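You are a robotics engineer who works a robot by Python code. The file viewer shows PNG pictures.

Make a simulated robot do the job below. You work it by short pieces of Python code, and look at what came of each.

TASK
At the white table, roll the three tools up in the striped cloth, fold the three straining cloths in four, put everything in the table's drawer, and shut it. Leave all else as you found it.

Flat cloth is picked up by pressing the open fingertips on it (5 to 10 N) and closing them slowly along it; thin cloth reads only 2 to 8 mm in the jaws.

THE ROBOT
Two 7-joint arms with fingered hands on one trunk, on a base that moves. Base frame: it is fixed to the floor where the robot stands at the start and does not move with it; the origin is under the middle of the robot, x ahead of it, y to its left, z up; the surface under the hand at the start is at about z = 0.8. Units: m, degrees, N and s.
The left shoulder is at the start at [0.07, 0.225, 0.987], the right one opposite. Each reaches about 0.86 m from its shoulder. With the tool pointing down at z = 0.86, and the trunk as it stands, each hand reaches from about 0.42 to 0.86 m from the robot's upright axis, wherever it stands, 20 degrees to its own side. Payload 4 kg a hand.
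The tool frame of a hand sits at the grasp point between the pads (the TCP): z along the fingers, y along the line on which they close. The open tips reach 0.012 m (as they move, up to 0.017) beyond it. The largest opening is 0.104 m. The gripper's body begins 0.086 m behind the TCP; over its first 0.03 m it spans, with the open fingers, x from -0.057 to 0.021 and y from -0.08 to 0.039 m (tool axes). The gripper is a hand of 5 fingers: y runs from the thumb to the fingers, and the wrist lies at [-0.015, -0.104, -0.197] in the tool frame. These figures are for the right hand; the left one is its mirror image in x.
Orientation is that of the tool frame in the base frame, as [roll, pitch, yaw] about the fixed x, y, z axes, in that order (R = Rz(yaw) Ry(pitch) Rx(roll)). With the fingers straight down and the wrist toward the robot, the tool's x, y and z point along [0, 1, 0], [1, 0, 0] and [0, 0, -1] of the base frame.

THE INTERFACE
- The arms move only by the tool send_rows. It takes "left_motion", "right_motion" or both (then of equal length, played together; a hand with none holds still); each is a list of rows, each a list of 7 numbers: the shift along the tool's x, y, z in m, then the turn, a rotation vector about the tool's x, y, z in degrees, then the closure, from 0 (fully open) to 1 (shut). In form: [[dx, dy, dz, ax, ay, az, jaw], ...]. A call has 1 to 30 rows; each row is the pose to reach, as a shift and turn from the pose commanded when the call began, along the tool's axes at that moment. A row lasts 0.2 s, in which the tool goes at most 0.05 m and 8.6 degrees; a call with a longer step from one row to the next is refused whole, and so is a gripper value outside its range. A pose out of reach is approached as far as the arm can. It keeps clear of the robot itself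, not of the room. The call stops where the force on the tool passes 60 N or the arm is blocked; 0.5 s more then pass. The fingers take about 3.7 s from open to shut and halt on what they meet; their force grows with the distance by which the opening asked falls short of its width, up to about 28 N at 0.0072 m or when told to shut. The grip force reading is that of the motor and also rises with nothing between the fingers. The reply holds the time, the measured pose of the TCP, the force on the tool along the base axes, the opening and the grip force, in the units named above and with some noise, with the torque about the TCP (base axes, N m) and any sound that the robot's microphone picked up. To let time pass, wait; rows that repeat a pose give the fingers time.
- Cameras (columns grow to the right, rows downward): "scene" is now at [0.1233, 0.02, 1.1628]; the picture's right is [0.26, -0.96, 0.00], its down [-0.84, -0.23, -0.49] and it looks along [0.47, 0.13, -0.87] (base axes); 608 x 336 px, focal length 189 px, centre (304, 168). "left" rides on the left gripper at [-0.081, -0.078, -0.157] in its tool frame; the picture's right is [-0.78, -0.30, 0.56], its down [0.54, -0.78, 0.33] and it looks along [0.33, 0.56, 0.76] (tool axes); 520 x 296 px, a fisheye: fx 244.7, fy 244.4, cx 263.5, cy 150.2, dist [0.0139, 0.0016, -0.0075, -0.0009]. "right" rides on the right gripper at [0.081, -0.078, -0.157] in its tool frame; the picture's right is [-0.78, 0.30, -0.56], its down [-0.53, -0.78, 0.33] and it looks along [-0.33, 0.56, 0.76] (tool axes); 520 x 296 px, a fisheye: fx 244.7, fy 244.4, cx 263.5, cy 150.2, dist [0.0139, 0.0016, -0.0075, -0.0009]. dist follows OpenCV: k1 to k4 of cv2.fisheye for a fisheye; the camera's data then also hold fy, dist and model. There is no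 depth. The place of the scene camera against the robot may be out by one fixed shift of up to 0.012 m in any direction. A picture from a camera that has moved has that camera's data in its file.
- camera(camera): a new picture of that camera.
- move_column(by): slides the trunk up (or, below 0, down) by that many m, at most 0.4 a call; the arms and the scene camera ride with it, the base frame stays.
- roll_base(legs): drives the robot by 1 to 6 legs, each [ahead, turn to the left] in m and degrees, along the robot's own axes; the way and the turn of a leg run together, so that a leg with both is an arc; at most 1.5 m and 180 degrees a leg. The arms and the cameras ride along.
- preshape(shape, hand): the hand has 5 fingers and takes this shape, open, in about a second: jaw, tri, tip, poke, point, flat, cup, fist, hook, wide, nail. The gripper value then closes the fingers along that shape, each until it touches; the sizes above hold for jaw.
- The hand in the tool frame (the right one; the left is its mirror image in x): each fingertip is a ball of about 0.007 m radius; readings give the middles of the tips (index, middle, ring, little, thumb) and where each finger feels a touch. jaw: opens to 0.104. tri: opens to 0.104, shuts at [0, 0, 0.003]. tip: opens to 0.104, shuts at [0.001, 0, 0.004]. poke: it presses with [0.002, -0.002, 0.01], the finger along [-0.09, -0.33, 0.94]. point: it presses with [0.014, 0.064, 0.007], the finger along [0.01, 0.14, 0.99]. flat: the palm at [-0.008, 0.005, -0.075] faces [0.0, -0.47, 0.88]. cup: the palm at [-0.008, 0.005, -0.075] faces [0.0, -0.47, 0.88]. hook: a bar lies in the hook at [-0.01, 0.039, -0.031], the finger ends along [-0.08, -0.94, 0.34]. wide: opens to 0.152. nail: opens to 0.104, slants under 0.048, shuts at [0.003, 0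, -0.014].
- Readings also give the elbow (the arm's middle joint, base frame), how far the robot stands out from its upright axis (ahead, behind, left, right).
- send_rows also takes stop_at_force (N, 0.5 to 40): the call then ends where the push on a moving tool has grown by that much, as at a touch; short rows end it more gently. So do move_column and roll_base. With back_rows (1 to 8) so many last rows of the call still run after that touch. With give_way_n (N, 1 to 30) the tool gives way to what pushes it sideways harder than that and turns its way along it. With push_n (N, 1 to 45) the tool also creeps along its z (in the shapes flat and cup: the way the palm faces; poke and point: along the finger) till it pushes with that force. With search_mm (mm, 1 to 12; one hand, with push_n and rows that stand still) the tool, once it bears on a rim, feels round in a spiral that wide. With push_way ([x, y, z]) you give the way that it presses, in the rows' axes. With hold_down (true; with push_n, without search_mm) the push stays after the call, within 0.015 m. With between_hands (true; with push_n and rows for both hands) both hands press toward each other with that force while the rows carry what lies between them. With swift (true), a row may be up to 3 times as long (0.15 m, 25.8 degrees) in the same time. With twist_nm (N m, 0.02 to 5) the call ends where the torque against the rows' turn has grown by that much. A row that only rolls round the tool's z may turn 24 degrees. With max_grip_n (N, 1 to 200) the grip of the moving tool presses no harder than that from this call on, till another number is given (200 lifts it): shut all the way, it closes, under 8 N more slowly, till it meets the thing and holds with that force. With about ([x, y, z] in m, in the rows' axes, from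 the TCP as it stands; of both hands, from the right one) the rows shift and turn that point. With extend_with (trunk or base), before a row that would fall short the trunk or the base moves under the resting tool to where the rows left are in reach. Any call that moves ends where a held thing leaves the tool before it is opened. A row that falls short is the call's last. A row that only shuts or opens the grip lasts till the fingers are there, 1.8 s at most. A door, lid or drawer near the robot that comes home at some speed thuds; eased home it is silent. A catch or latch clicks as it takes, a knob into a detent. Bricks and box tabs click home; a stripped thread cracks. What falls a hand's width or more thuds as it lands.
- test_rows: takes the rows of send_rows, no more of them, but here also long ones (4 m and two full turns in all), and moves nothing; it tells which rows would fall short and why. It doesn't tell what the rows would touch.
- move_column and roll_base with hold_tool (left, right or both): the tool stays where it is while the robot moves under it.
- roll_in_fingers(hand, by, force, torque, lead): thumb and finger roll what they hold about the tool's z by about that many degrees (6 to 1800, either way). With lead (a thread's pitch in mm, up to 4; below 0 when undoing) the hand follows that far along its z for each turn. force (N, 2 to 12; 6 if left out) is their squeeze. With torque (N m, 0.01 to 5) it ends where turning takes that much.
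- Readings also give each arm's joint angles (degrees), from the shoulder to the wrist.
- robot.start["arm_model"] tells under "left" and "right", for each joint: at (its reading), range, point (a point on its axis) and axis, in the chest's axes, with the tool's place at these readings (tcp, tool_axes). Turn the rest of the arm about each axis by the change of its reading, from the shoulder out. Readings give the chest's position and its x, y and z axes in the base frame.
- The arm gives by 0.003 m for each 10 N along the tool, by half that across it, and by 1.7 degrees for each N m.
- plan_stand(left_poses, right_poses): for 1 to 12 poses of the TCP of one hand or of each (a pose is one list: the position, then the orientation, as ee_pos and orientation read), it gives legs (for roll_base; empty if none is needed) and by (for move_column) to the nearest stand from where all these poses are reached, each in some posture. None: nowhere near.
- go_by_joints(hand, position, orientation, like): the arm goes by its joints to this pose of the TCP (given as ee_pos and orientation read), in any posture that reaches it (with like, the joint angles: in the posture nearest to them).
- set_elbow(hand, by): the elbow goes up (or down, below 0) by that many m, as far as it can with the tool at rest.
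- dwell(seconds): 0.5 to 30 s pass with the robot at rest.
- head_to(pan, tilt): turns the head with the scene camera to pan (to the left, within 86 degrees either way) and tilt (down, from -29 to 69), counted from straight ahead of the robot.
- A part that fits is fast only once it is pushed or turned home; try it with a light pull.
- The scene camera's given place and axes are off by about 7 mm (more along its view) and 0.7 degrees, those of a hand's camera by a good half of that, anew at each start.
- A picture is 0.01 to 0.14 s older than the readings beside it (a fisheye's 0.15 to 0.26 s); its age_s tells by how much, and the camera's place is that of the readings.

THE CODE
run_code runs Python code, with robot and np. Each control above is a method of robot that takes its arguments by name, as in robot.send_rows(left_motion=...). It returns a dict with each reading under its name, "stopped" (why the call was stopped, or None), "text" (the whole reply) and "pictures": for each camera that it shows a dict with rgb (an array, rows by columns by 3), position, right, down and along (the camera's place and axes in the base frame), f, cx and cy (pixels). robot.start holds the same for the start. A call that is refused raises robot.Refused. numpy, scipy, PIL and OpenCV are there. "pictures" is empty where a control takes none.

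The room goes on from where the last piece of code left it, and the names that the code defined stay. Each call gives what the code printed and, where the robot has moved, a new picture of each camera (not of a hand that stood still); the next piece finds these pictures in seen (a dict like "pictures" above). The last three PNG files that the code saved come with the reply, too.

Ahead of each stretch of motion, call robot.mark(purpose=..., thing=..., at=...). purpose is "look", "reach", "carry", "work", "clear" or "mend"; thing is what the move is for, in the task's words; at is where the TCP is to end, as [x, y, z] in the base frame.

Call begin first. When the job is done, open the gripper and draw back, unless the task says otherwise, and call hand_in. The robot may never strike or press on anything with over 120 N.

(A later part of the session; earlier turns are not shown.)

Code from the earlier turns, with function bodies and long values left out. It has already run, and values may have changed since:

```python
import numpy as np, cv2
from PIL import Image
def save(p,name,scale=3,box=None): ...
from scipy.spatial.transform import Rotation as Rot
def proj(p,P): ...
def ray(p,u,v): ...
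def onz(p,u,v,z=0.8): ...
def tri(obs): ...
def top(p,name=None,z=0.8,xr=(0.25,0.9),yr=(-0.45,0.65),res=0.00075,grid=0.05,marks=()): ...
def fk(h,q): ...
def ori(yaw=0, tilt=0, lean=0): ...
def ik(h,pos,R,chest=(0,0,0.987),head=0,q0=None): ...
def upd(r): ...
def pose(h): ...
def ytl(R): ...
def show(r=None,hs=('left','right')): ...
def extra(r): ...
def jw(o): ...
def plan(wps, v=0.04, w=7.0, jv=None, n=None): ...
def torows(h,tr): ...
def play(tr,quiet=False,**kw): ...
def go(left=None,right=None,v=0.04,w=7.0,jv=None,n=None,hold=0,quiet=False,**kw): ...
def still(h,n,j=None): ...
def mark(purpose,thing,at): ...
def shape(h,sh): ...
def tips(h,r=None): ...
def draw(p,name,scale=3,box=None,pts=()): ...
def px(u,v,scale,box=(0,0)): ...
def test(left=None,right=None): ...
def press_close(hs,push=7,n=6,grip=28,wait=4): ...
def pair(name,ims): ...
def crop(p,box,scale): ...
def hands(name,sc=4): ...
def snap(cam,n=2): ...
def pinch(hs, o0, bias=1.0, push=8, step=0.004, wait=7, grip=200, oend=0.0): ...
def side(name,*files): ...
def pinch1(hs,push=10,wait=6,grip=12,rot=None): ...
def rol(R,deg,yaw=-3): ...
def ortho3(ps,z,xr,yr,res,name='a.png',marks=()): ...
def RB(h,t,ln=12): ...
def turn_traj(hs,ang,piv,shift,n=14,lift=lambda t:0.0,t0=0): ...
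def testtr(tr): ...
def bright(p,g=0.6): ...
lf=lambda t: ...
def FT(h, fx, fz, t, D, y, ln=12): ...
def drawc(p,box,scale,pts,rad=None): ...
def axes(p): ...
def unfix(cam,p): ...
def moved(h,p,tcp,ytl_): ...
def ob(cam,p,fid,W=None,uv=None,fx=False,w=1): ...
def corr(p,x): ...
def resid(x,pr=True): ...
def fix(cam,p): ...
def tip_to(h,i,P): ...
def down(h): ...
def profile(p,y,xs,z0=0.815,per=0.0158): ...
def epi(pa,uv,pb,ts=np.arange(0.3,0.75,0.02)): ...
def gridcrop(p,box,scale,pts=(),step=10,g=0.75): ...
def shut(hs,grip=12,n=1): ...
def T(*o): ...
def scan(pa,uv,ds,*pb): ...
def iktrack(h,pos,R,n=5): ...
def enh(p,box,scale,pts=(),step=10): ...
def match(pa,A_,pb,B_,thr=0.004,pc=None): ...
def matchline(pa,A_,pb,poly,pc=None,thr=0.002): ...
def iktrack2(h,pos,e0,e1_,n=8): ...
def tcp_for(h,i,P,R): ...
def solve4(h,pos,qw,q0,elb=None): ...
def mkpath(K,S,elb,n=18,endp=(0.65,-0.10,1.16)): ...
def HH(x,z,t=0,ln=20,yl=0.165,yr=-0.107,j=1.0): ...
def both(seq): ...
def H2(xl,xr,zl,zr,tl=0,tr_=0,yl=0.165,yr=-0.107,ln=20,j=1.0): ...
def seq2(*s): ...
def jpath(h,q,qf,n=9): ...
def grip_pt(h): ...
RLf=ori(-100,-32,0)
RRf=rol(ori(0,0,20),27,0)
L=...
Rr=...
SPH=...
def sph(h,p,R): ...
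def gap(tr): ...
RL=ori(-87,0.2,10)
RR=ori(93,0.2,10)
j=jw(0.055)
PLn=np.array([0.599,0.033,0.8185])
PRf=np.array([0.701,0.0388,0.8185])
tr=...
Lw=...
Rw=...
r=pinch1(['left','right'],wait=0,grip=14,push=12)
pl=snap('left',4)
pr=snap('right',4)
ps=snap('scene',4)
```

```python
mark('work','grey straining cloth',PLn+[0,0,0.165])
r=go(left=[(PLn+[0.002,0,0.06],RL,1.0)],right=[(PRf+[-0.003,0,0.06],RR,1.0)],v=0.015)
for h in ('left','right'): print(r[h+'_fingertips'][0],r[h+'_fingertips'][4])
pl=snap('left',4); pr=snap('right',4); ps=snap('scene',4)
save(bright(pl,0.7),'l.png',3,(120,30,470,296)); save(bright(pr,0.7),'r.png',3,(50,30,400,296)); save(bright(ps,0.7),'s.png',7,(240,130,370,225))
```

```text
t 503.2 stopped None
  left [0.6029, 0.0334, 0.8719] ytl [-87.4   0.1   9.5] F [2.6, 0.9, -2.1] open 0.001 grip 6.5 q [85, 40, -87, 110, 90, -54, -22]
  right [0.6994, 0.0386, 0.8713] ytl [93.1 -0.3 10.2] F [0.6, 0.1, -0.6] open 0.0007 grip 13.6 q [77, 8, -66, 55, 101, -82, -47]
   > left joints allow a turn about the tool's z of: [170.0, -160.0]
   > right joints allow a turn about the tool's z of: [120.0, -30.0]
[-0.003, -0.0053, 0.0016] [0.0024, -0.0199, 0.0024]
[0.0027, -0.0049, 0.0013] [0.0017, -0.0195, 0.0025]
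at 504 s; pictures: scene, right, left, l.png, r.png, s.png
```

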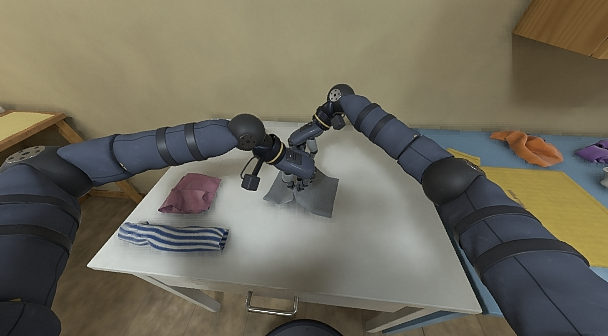

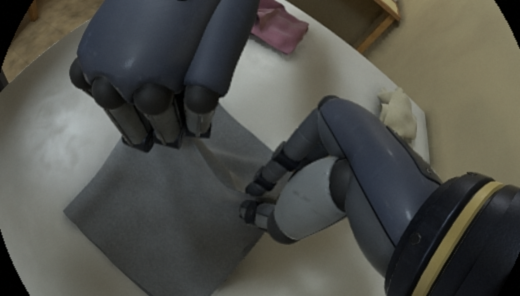

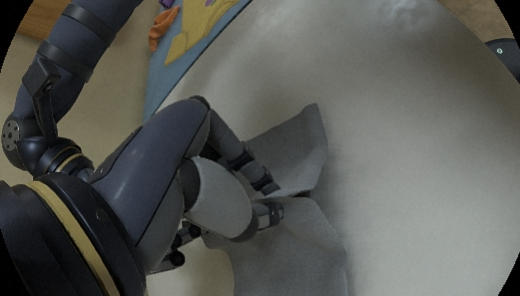

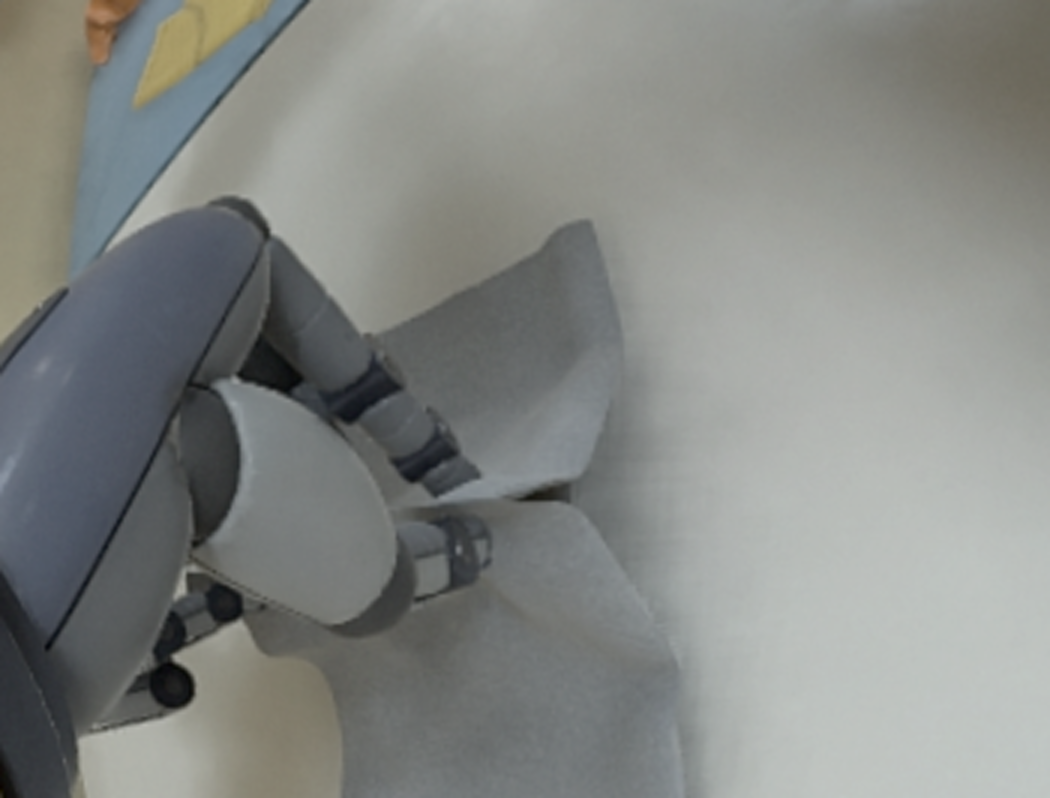

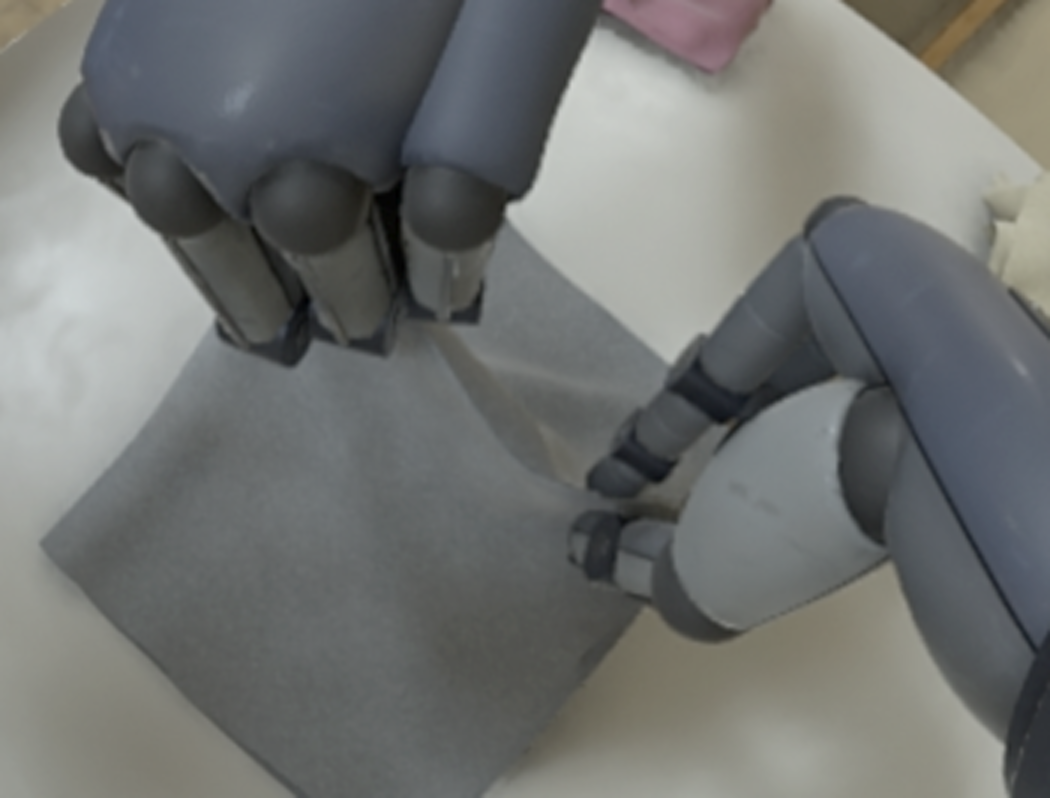

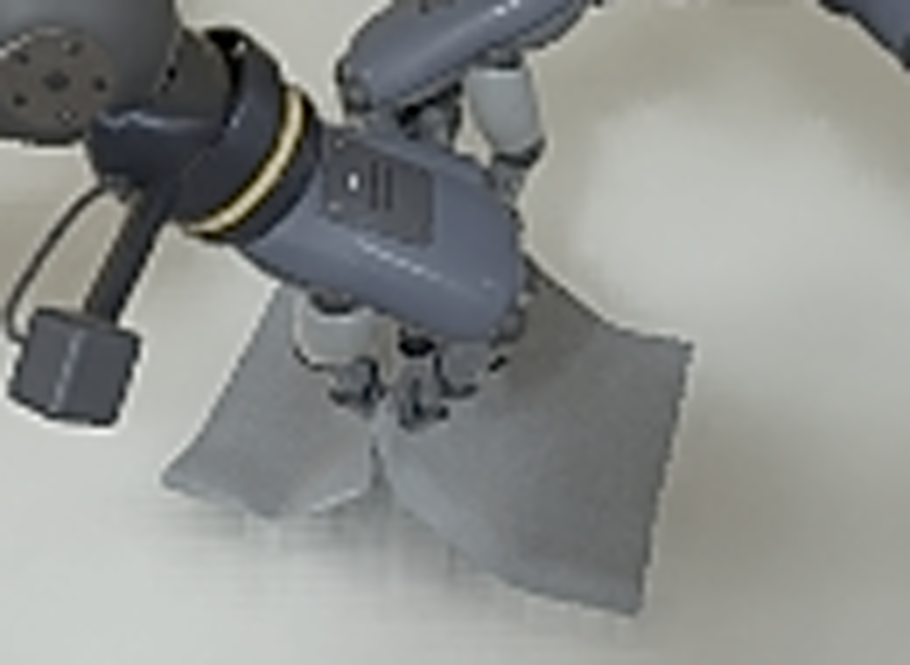

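```python
r=go(left=[(PLn+[0.002,-0.010,0.11],RL,1.0),(PLn+[0.002,-0.012,0.175],RL,1.0)],right=[(PRf+[-0.002,0.010,0.11],RR,1.0),(PRf+[-0.002,0.012,0.175],RR,1.0)],v=0.016,max_grip_n=14)
for h in ('left','right'): print(r[h+'_fingertips'][0],r[h+'_fingertips'][4])
pl=snap('left',4); pr=snap('right',4); ps=snap('scene',4)
save(bright(pl,0.7),'l.png',3,(120,30,470,296)); save(bright(pr,0.7),'r.png',3,(50,30,400,296)); save(bright(ps,0.7),'s.png',7,(240,100,370,225))
```

```text
t 505.9 stopped None
  left [0.6011, 0.0214, 0.9934] ytl [-86.8   0.1  10. ] F [2.6, 0.1, -1.8] open 0.001 grip 6.5 q [96, 36, -79, 107, 100, -64, -18]
  right [0.6994, 0.0509, 0.9935] ytl [93.   0.2 10.2] F [-0.6, 0.6, -0.2] open 0.0007 grip 14.5 q [89, 4, -62, 49, 104, -91, -42]
   > left joints allow a turn about the tool's z of: [160.0, -200.0]
   > right joints allow a turn about the tool's z of: [100.0, -20.0]
[-0.003, -0.0053, 0.0016] [0.0026, -0.0194, 0.003]
[0.0027, -0.0049, 0.0013] [0.0017, -0.0195, 0.0025]
at 507 s; pictures: scene, right, left, l.png, r.png, s.png
```

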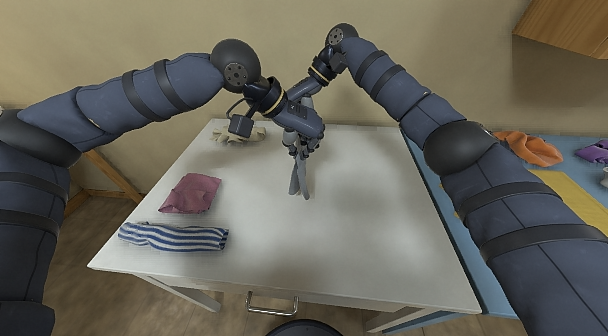

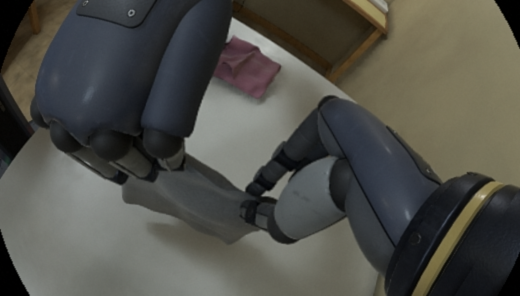

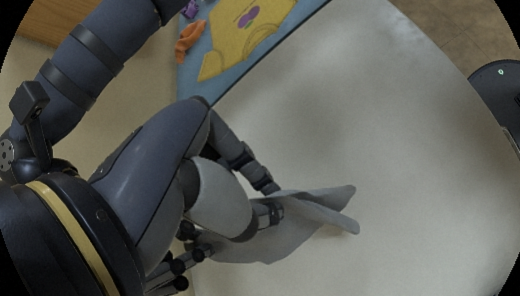

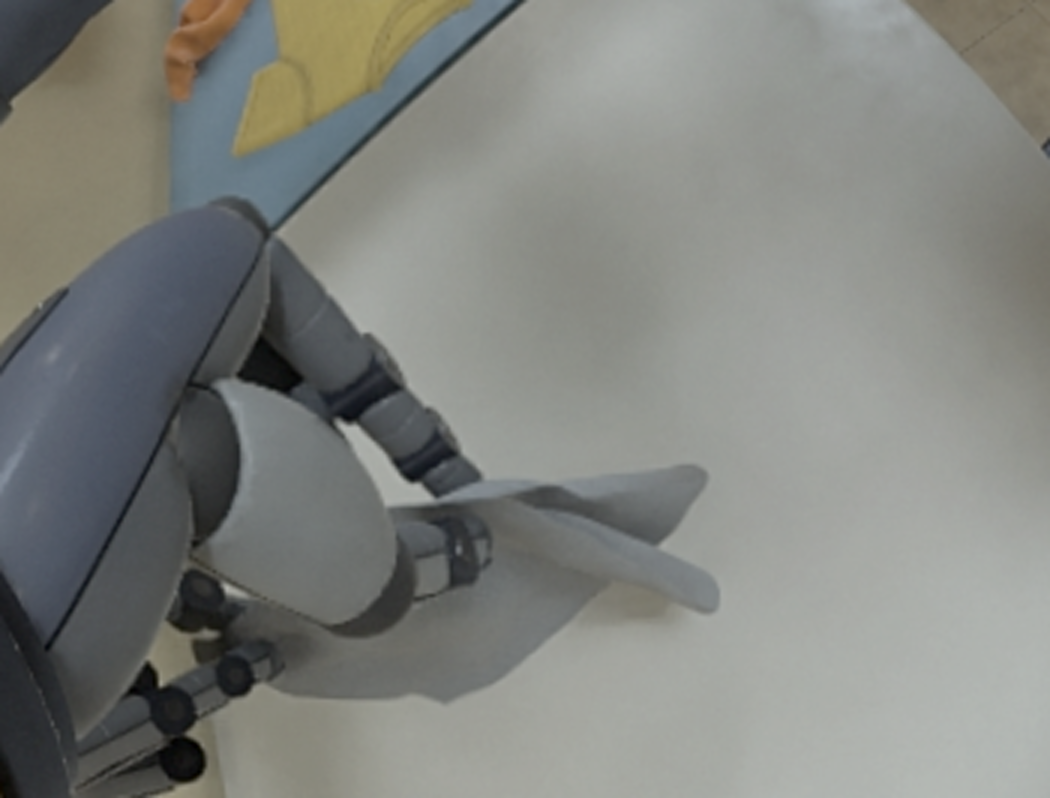

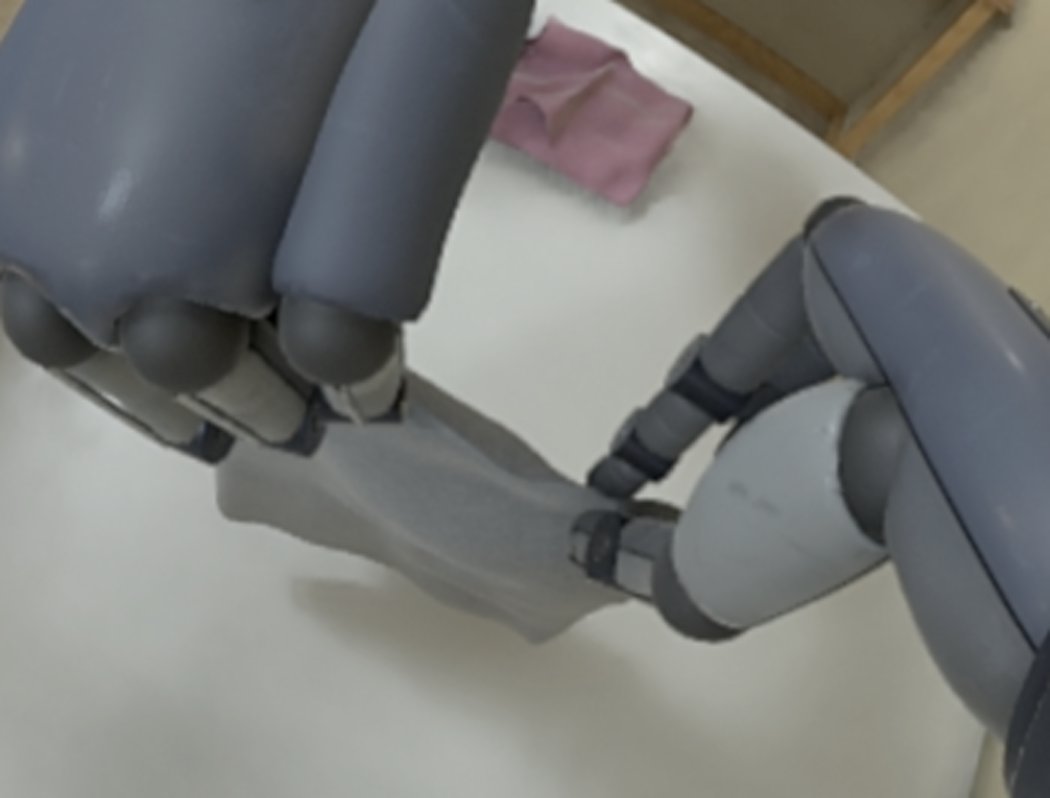

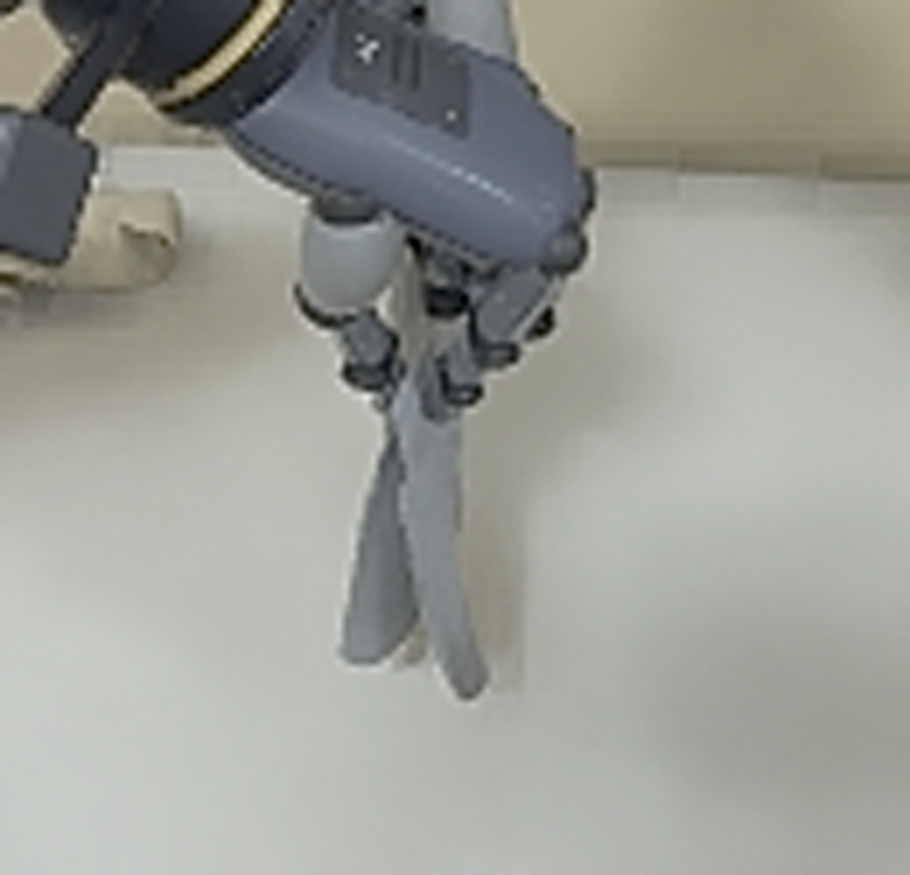

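```python
G=grip_pt('left'); T((ps,291.5,194.5),(pl,357,232)); T((ps,307,199.5),(pl,354.5,187))
OFF={'left':np.array([0,-0.0125,0.002]),'right':np.array([0,-0.012,0.002])}
def pk(x,y,z,tl,tr_,yaw=0,sp=0.099,ln=10,near='left'):
    # x,y,z: the near pinch; returns poses for left,right
    RLk=ori(-90+yaw,tl,ln if near=='left' else -ln); RRk=ori(90+yaw,tr_,ln if near=='left' else -ln)
    d=Rot.from_euler('z',yaw,degrees=True).apply([sp,0,0]); a=np.array([x,y,z]); pL,pR=(a,a+d) if near=='left' else (a+d,a)
    return (pL-RLk.apply(OFF['left']),RLk,1.0),(pR-RRk.apply(OFF['right']),RRk,1.0)
for x in (0.46,0.49):
  s=seq2(pk(x+0.02,-0.12,0.985,0,0),pk(x,-0.16,0.945,2,-4),pk(x,-0.24,0.87,8,-20),pk(x,-0.305,0.818,10,-30)); print(x,'to right',end=''); test(**s)
  s=seq2(pk(x+0.02,-0.29,0.985,0,0),pk(x,-0.30,0.945,-4,2),pk(x,-0.23,0.87,-20,14),pk(x,-0.16,0.818,-30,22)); print(x,'to left',end=''); test(**s); print(gap(s))
```

```text
[0.608 0.063 0.83 ] [0.003 0.003] dist 0.165
[0.581 0.014 0.847] [0.001 0.001] dist 0.143
0.46 to right  left hand would fall short: row 4 (row 4: the arm would meet the robot's body; short by 0.034 m and 1.0 degrees; no clear posture reaches the last pose from here; it does with the tool turned by [-15.0, 0.0, -3.0] degrees about the base axes; with extend_with the robot looks for a place from which the rows are in reach)
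0.46 to left  every row is in reach
[0.03  0.031 0.034 0.035]
0.49 to right  left hand would fall short: row 4 (row 4: the arm would meet the robot's body; short by 0.03 m and 1.0 degrees; no clear posture reaches the last pose from here; it does with the tool turned by [-15.0, 0.0, -3.0] degrees about the base axes; with extend_with the robot looks for a place from which the rows are in reach)
0.49 to left  every row is in reach
[0.03  0.031 0.034 0.035]
at 507 s; pictures: scene
```

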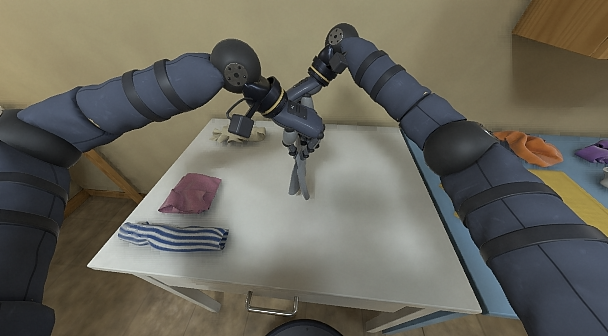

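```python
pl=snap('left',10); pr=snap('right',10); ps=snap('scene',10)
pair('a.png',[enh(ps,(280,150,320,205),13)[:700],enh(pl,(250,175,370,275),7)[:700]])
Image.fromarray(enh(pr,(115,140,275,255),7)).save('b.png')
```

```text
at 507 s; pictures: a.png, b.png
```

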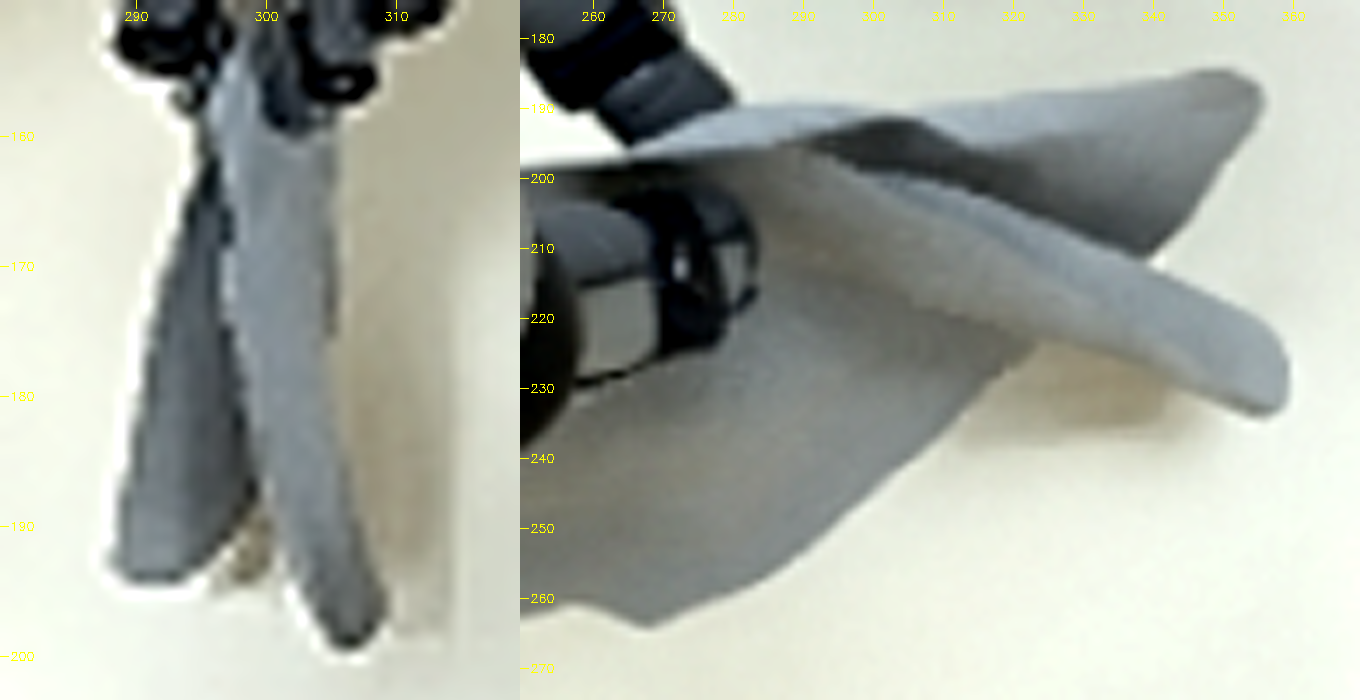

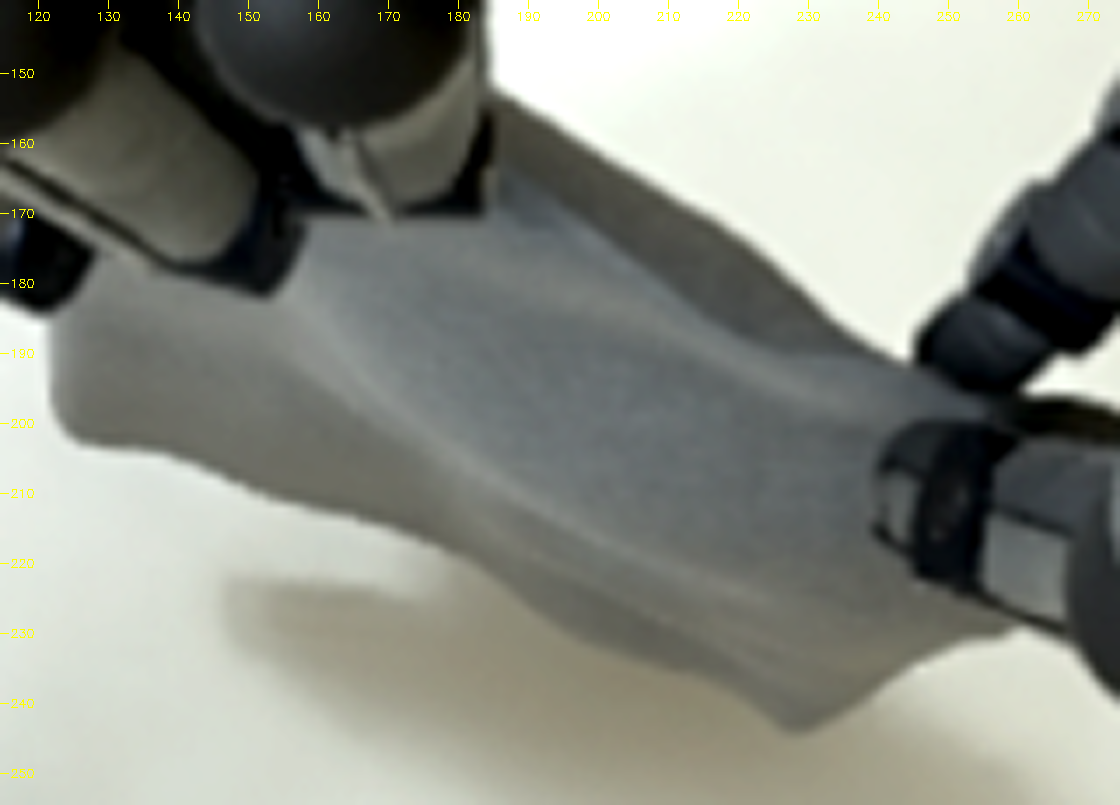

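```python
x=0.46
s=seq2(pk(0.53,-0.17,1.0,0,0,sp=0.101),pk(x+0.008,-0.305,0.985,0,0,sp=0.101),pk(x,-0.295,0.945,-5,3,sp=0.101),pk(x,-0.225,0.875,-20,14,sp=0.101),pk(x,-0.155,0.817,-32,24,sp=0.101))
tr=plan(s,v=0.025,w=6); print(len(tr['left']),gap(tr).min()); testtr({h:t[::-1][::2][::-1] for h,t in tr.items()})
mark('work','grey straining cloth',(x,-0.165,0.82))
r=play(tr)
pl=snap('left',4); pr=snap('right',4); ps=snap('scene',4)
save(bright(pl,0.7),'l.png',3,(120,30,470,296)); save(bright(pr,0.7),'r.png',3,(50,30,400,296))
```

```text
29 0.03
  every row is in reach
t 512.8 stopped None
  left [0.4604, -0.165, 0.8247] ytl [-90.1 -31.9  10.3] F [2.5, 0.4, 0.2] open 0.001 grip 6.9 q [63, 23, -93, 121, 25, -27, 30]
  right [0.5605, -0.1429, 0.8135] ytl [90.  24.2 10.2] F [0.5, -0.9, 1.2] open 0.0007 grip 13.9 q [68, 39, -70, 104, 88, -91, -23]
   > left joints allow a turn about the tool's z of: [100.0, -90.0]
   > right joints allow a turn about the tool's z of: [190.0, -150.0]
at 513 s; pictures: scene, right, left, l.png, r.png
```

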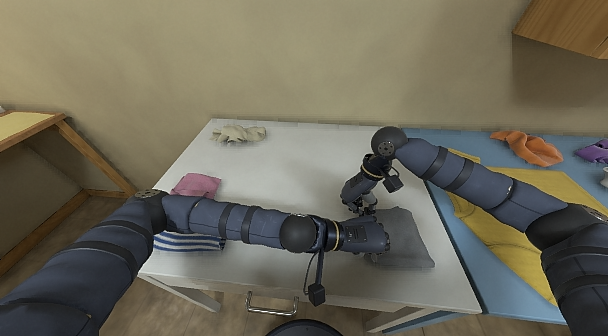

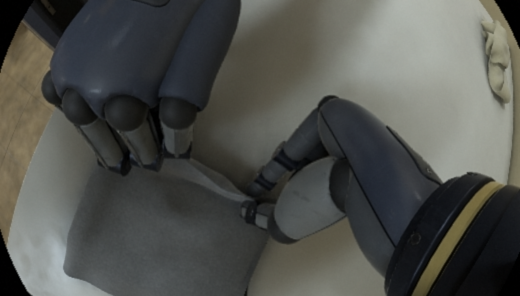

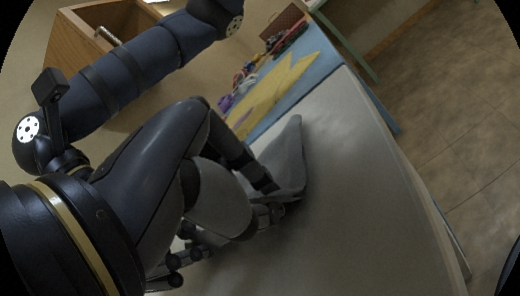

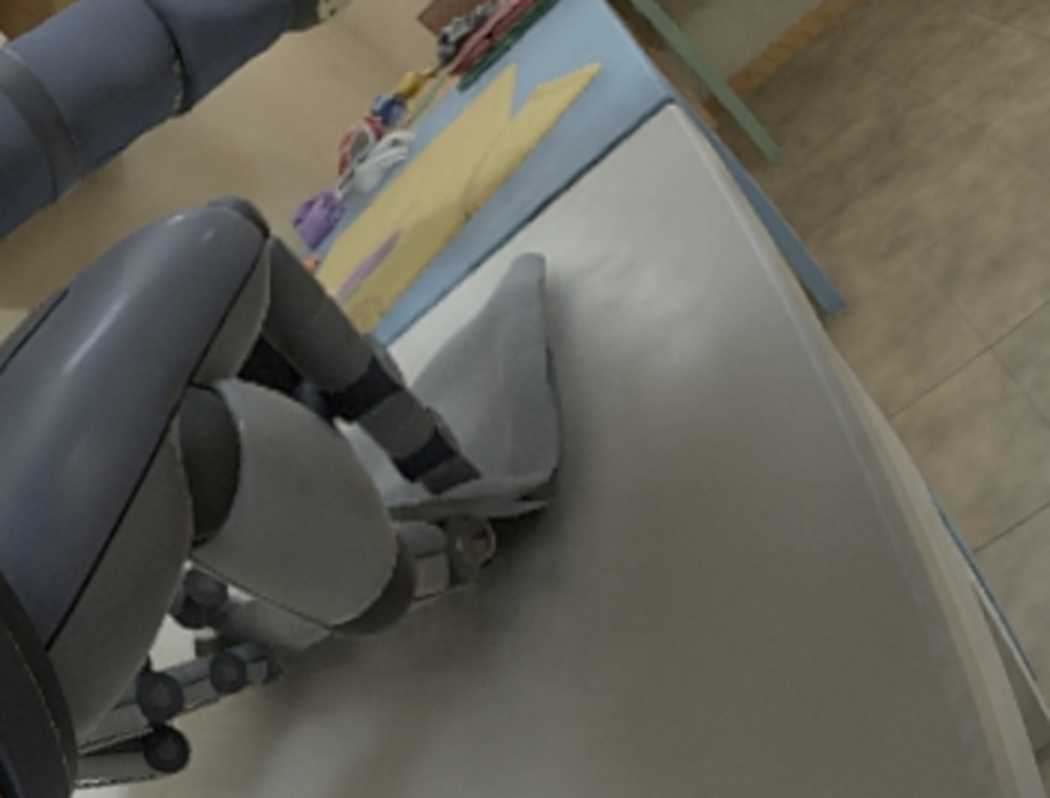

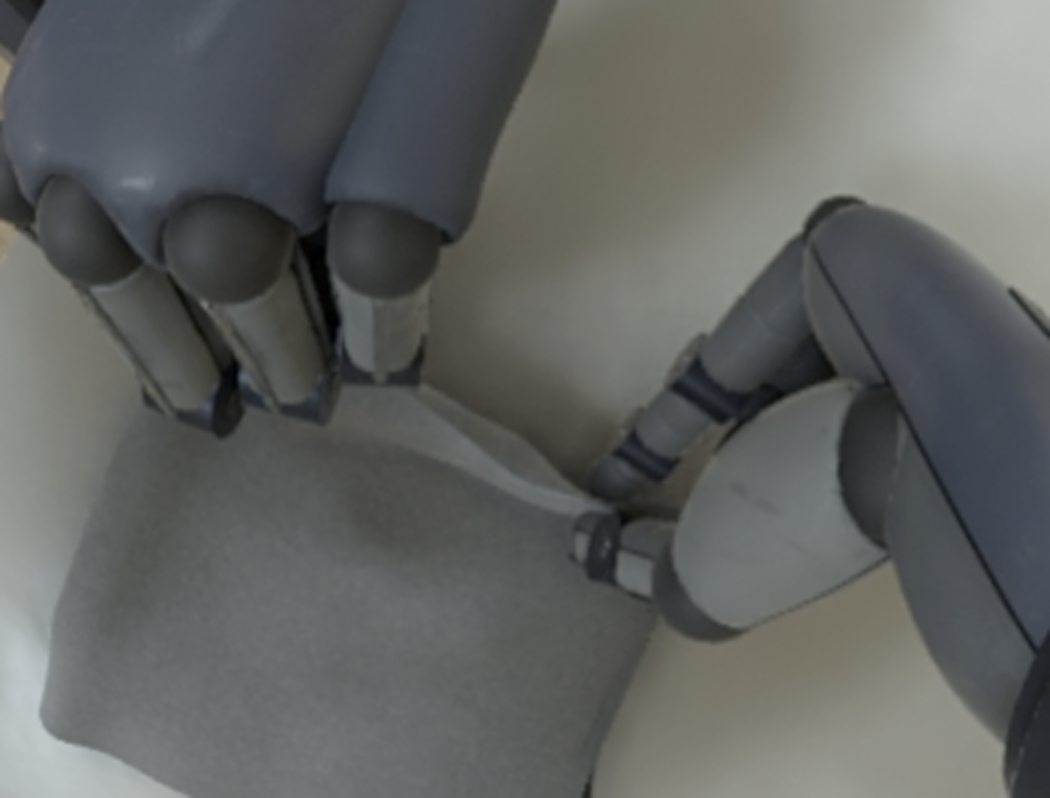

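```python
mark('clear','grey straining cloth',(0.47,-0.10,0.90))
pL,RLc=pose('left'); pR,RRc=pose('right')
r=go(left=[(pL+[0,0.004,0.002],RLc,jw(0.026))],right=[(pR+[0,-0.004,0.008],RRc,jw(0.026))],n=6)
L=[(pL+[0,0.03,0.018],ori(-90,-28,10),jw(0.036)),(pL+[0.02,0.08,0.07],ori(-85,-12,8),jw(0.045)),((0.56,0.05,0.95),ori(-65,0,0),jw(0.05))]
Rr=[(pR+[0,0.02,0.028],ori(90,18,10),jw(0.036)),(pR+[0.02,0.02,0.085],ori(80,5,10),jw(0.045)),((0.63,-0.17,0.96),ori(50,0,20),jw(0.05))]
tr=plan({'left':L,'right':Rr},v=0.022,w=6,jv=0.055); print(gap(tr).min())
r=play(tr)
pl=snap('left',6); pr=snap('right',6); ps=snap('scene',8)
save(bright(ps,0.7),'s.png',8,(340,190,460,285))
ortho3([ps,pl],0.806,(0.38,0.64),(-0.36,-0.09),0.0005,'a.png')
```

```text
t 514.5 stopped None
  left [0.46, -0.1613, 0.8268] ytl [-90.2 -32.3  10.2] F [-0.4, 0.0, 0.9] open 0.0274 grip 0.0 q [62, 24, -93, 121, 25, -26, 30]
  right [0.5599, -0.1468, 0.8219] ytl [89.9 24.1 10.1] F [0.5, 0.6, -0.8] open 0.0277 grip 0.0 q [68, 40, -70, 104, 89, -92, -23]
   > left joints allow a turn about the tool's z of: [100.0, -90.0]
   > right joints allow a turn about the tool's z of: [190.0, -150.0]
0.043
t 518.2 stopped None
  left [0.5595, 0.0502, 0.951] ytl [-64.8   0.   -0.1] F [2.2, -0.6, 0.7] open 0.0495 grip 0.1 q [105, 45, -95, 121, 94, -53, 13]
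  right [0.6302, -0.1703, 0.9596] ytl [49.8 -0.1 19.7] F [-0.4, 1.2, 0.5] open 0.0498 grip 0.1 q [70, 52, -52, 100, 102, -77, 0]
   > left joints allow a turn about the tool's z of: [180.0, -190.0]
   > right joints allow a turn about the tool's z of: [190.0, -100.0]
at 518 s; pictures: scene, right, left, s.png, a.png
```

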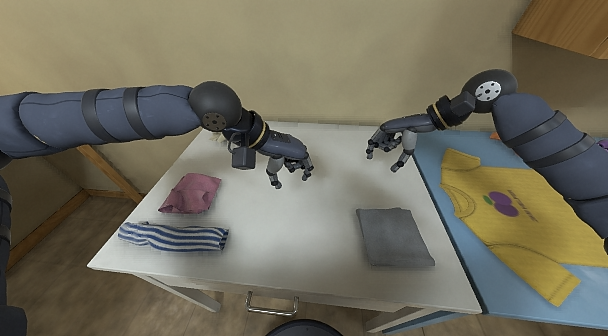

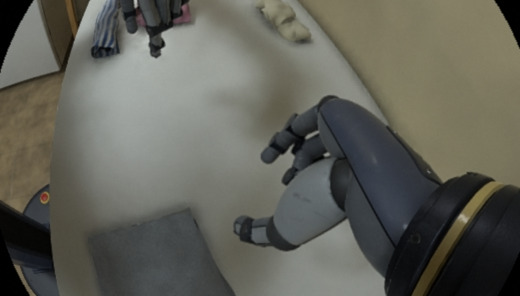

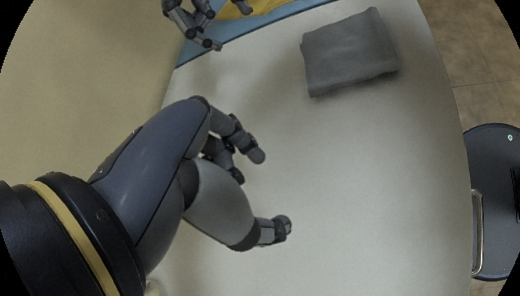

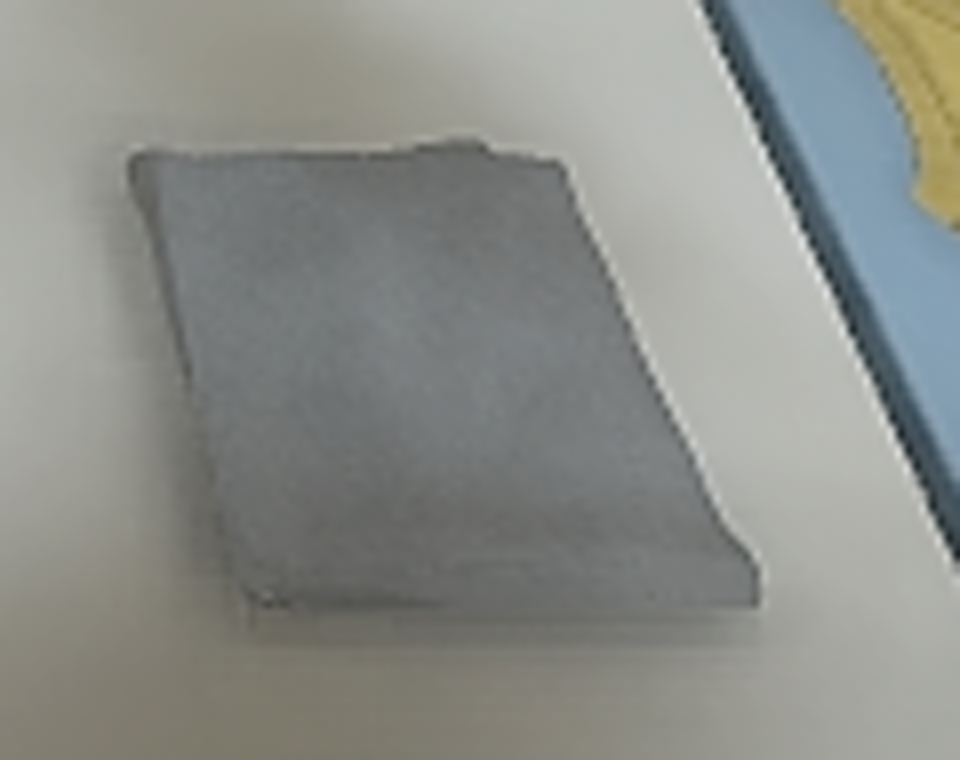

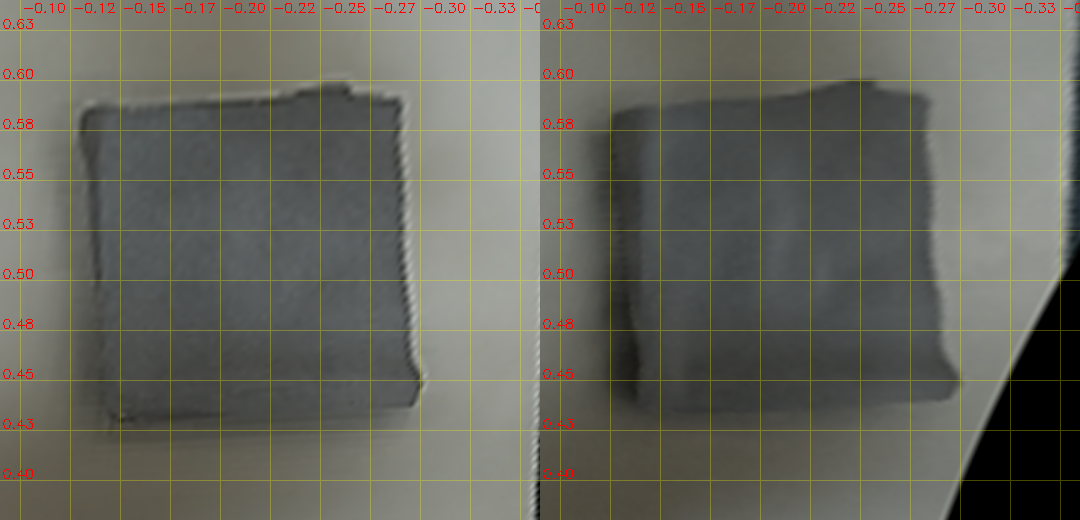

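```python
mark('reach','beige straining cloth',(0.93,0.40,0.83))
r=go(left=[((0.70,0.24,0.97),ori(-35,-10,-5),jw(0.05)),((0.85,0.42,0.915),ori(-10,-22,-15),jw(0.05))],v=0.035,w=6)
pl=snap('left',10); ps=snap('scene',10); pr=snap('right',10)
Image.fromarray(enh(pl,(230,60,430,220),6)).save('a.png')
pair('b.png',[enh(ps,(205,115,275,155),14),enh(pr,(245,0,325,56),10)])
```

```text
t 521.9 stopped None
  left [0.8505, 0.4195, 0.9167] ytl [-10.4 -22.  -14.8] F [0.9, -2.2, 1.4] open 0.0495 grip 0.1 q [82, 56, -83, 56, 124, -36, -29]
   > left joints allow a turn about the tool's z of: [30.0, -10.0]
at 522 s; pictures: scene, left, a.png, b.png
```

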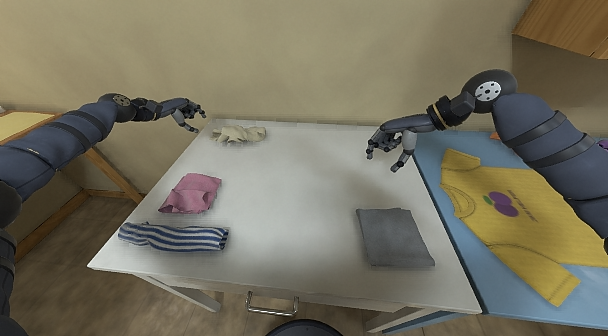

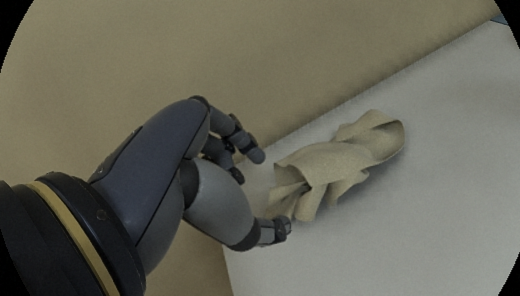

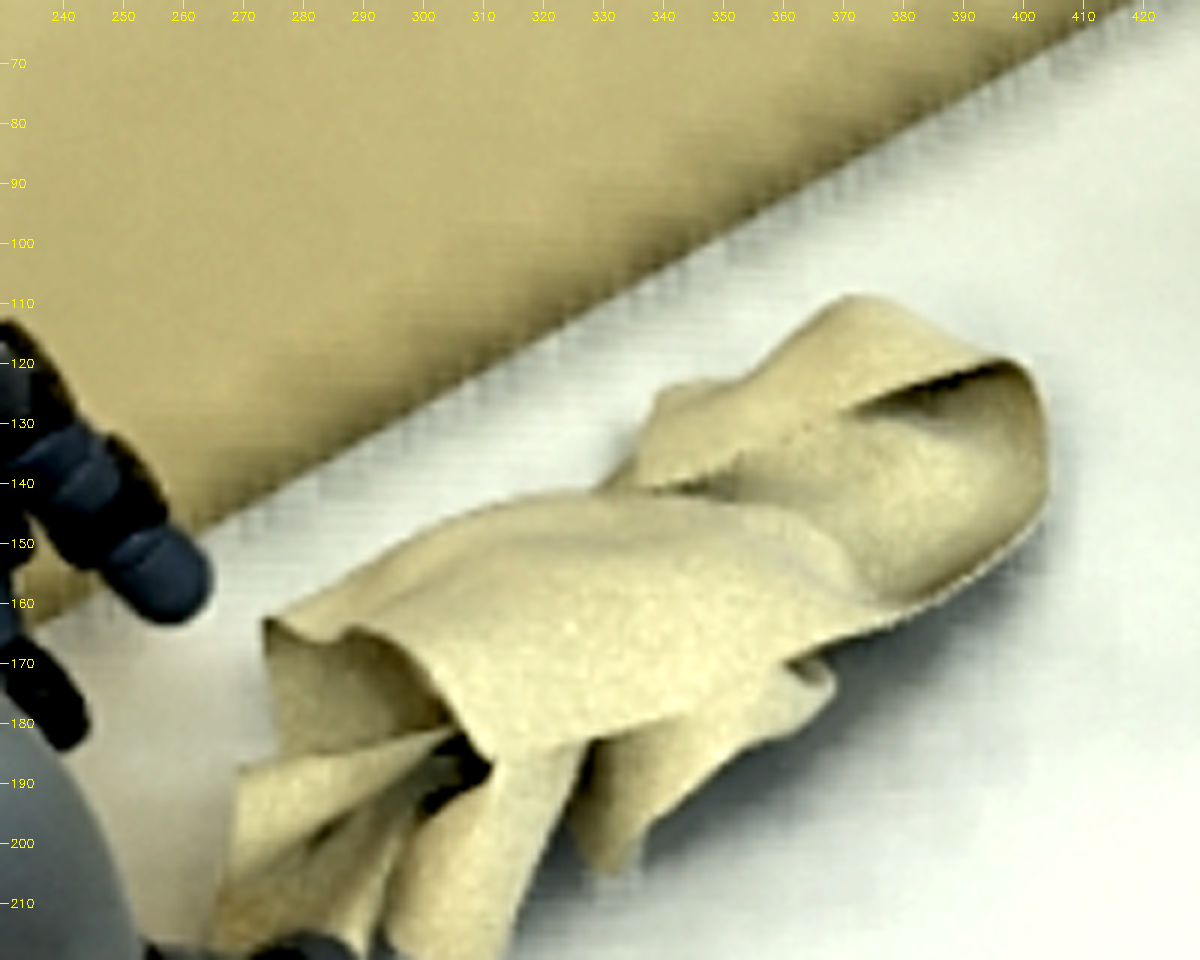

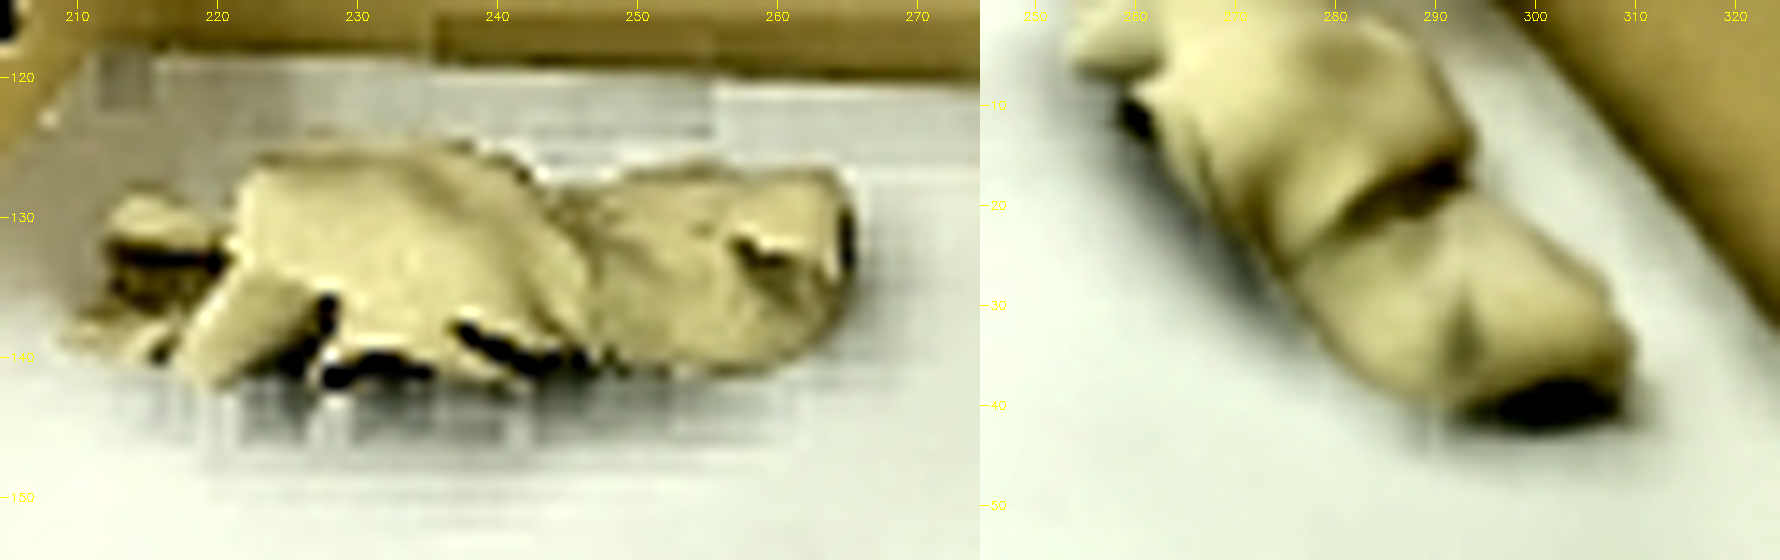

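```python
ps=snap('scene',6); pl=snap('left',6); pr=snap('right',4)
save(ps,'a.png',2); save(pl,'b.png',2); save(ps,'c.png',10,(180,100,280,165))
show()
```

```text
t 521.9 stopped None
  left [0.8505, 0.4195, 0.9167] ytl [-10.4 -22.  -14.8] F [0.9, -2.2, 1.4] open 0.0495 grip 0.1 q [82, 56, -83, 56, 124, -36, -29]
  right [0.6305, -0.1703, 0.9597] ytl [49.8 -0.1 19.6] F [0.3, 1.9, 0.2] open 0.0498 grip 0.1 q [70, 52, -52, 100, 102, -77, 0]
at 522 s; pictures: a.png, b.png, c.png
```

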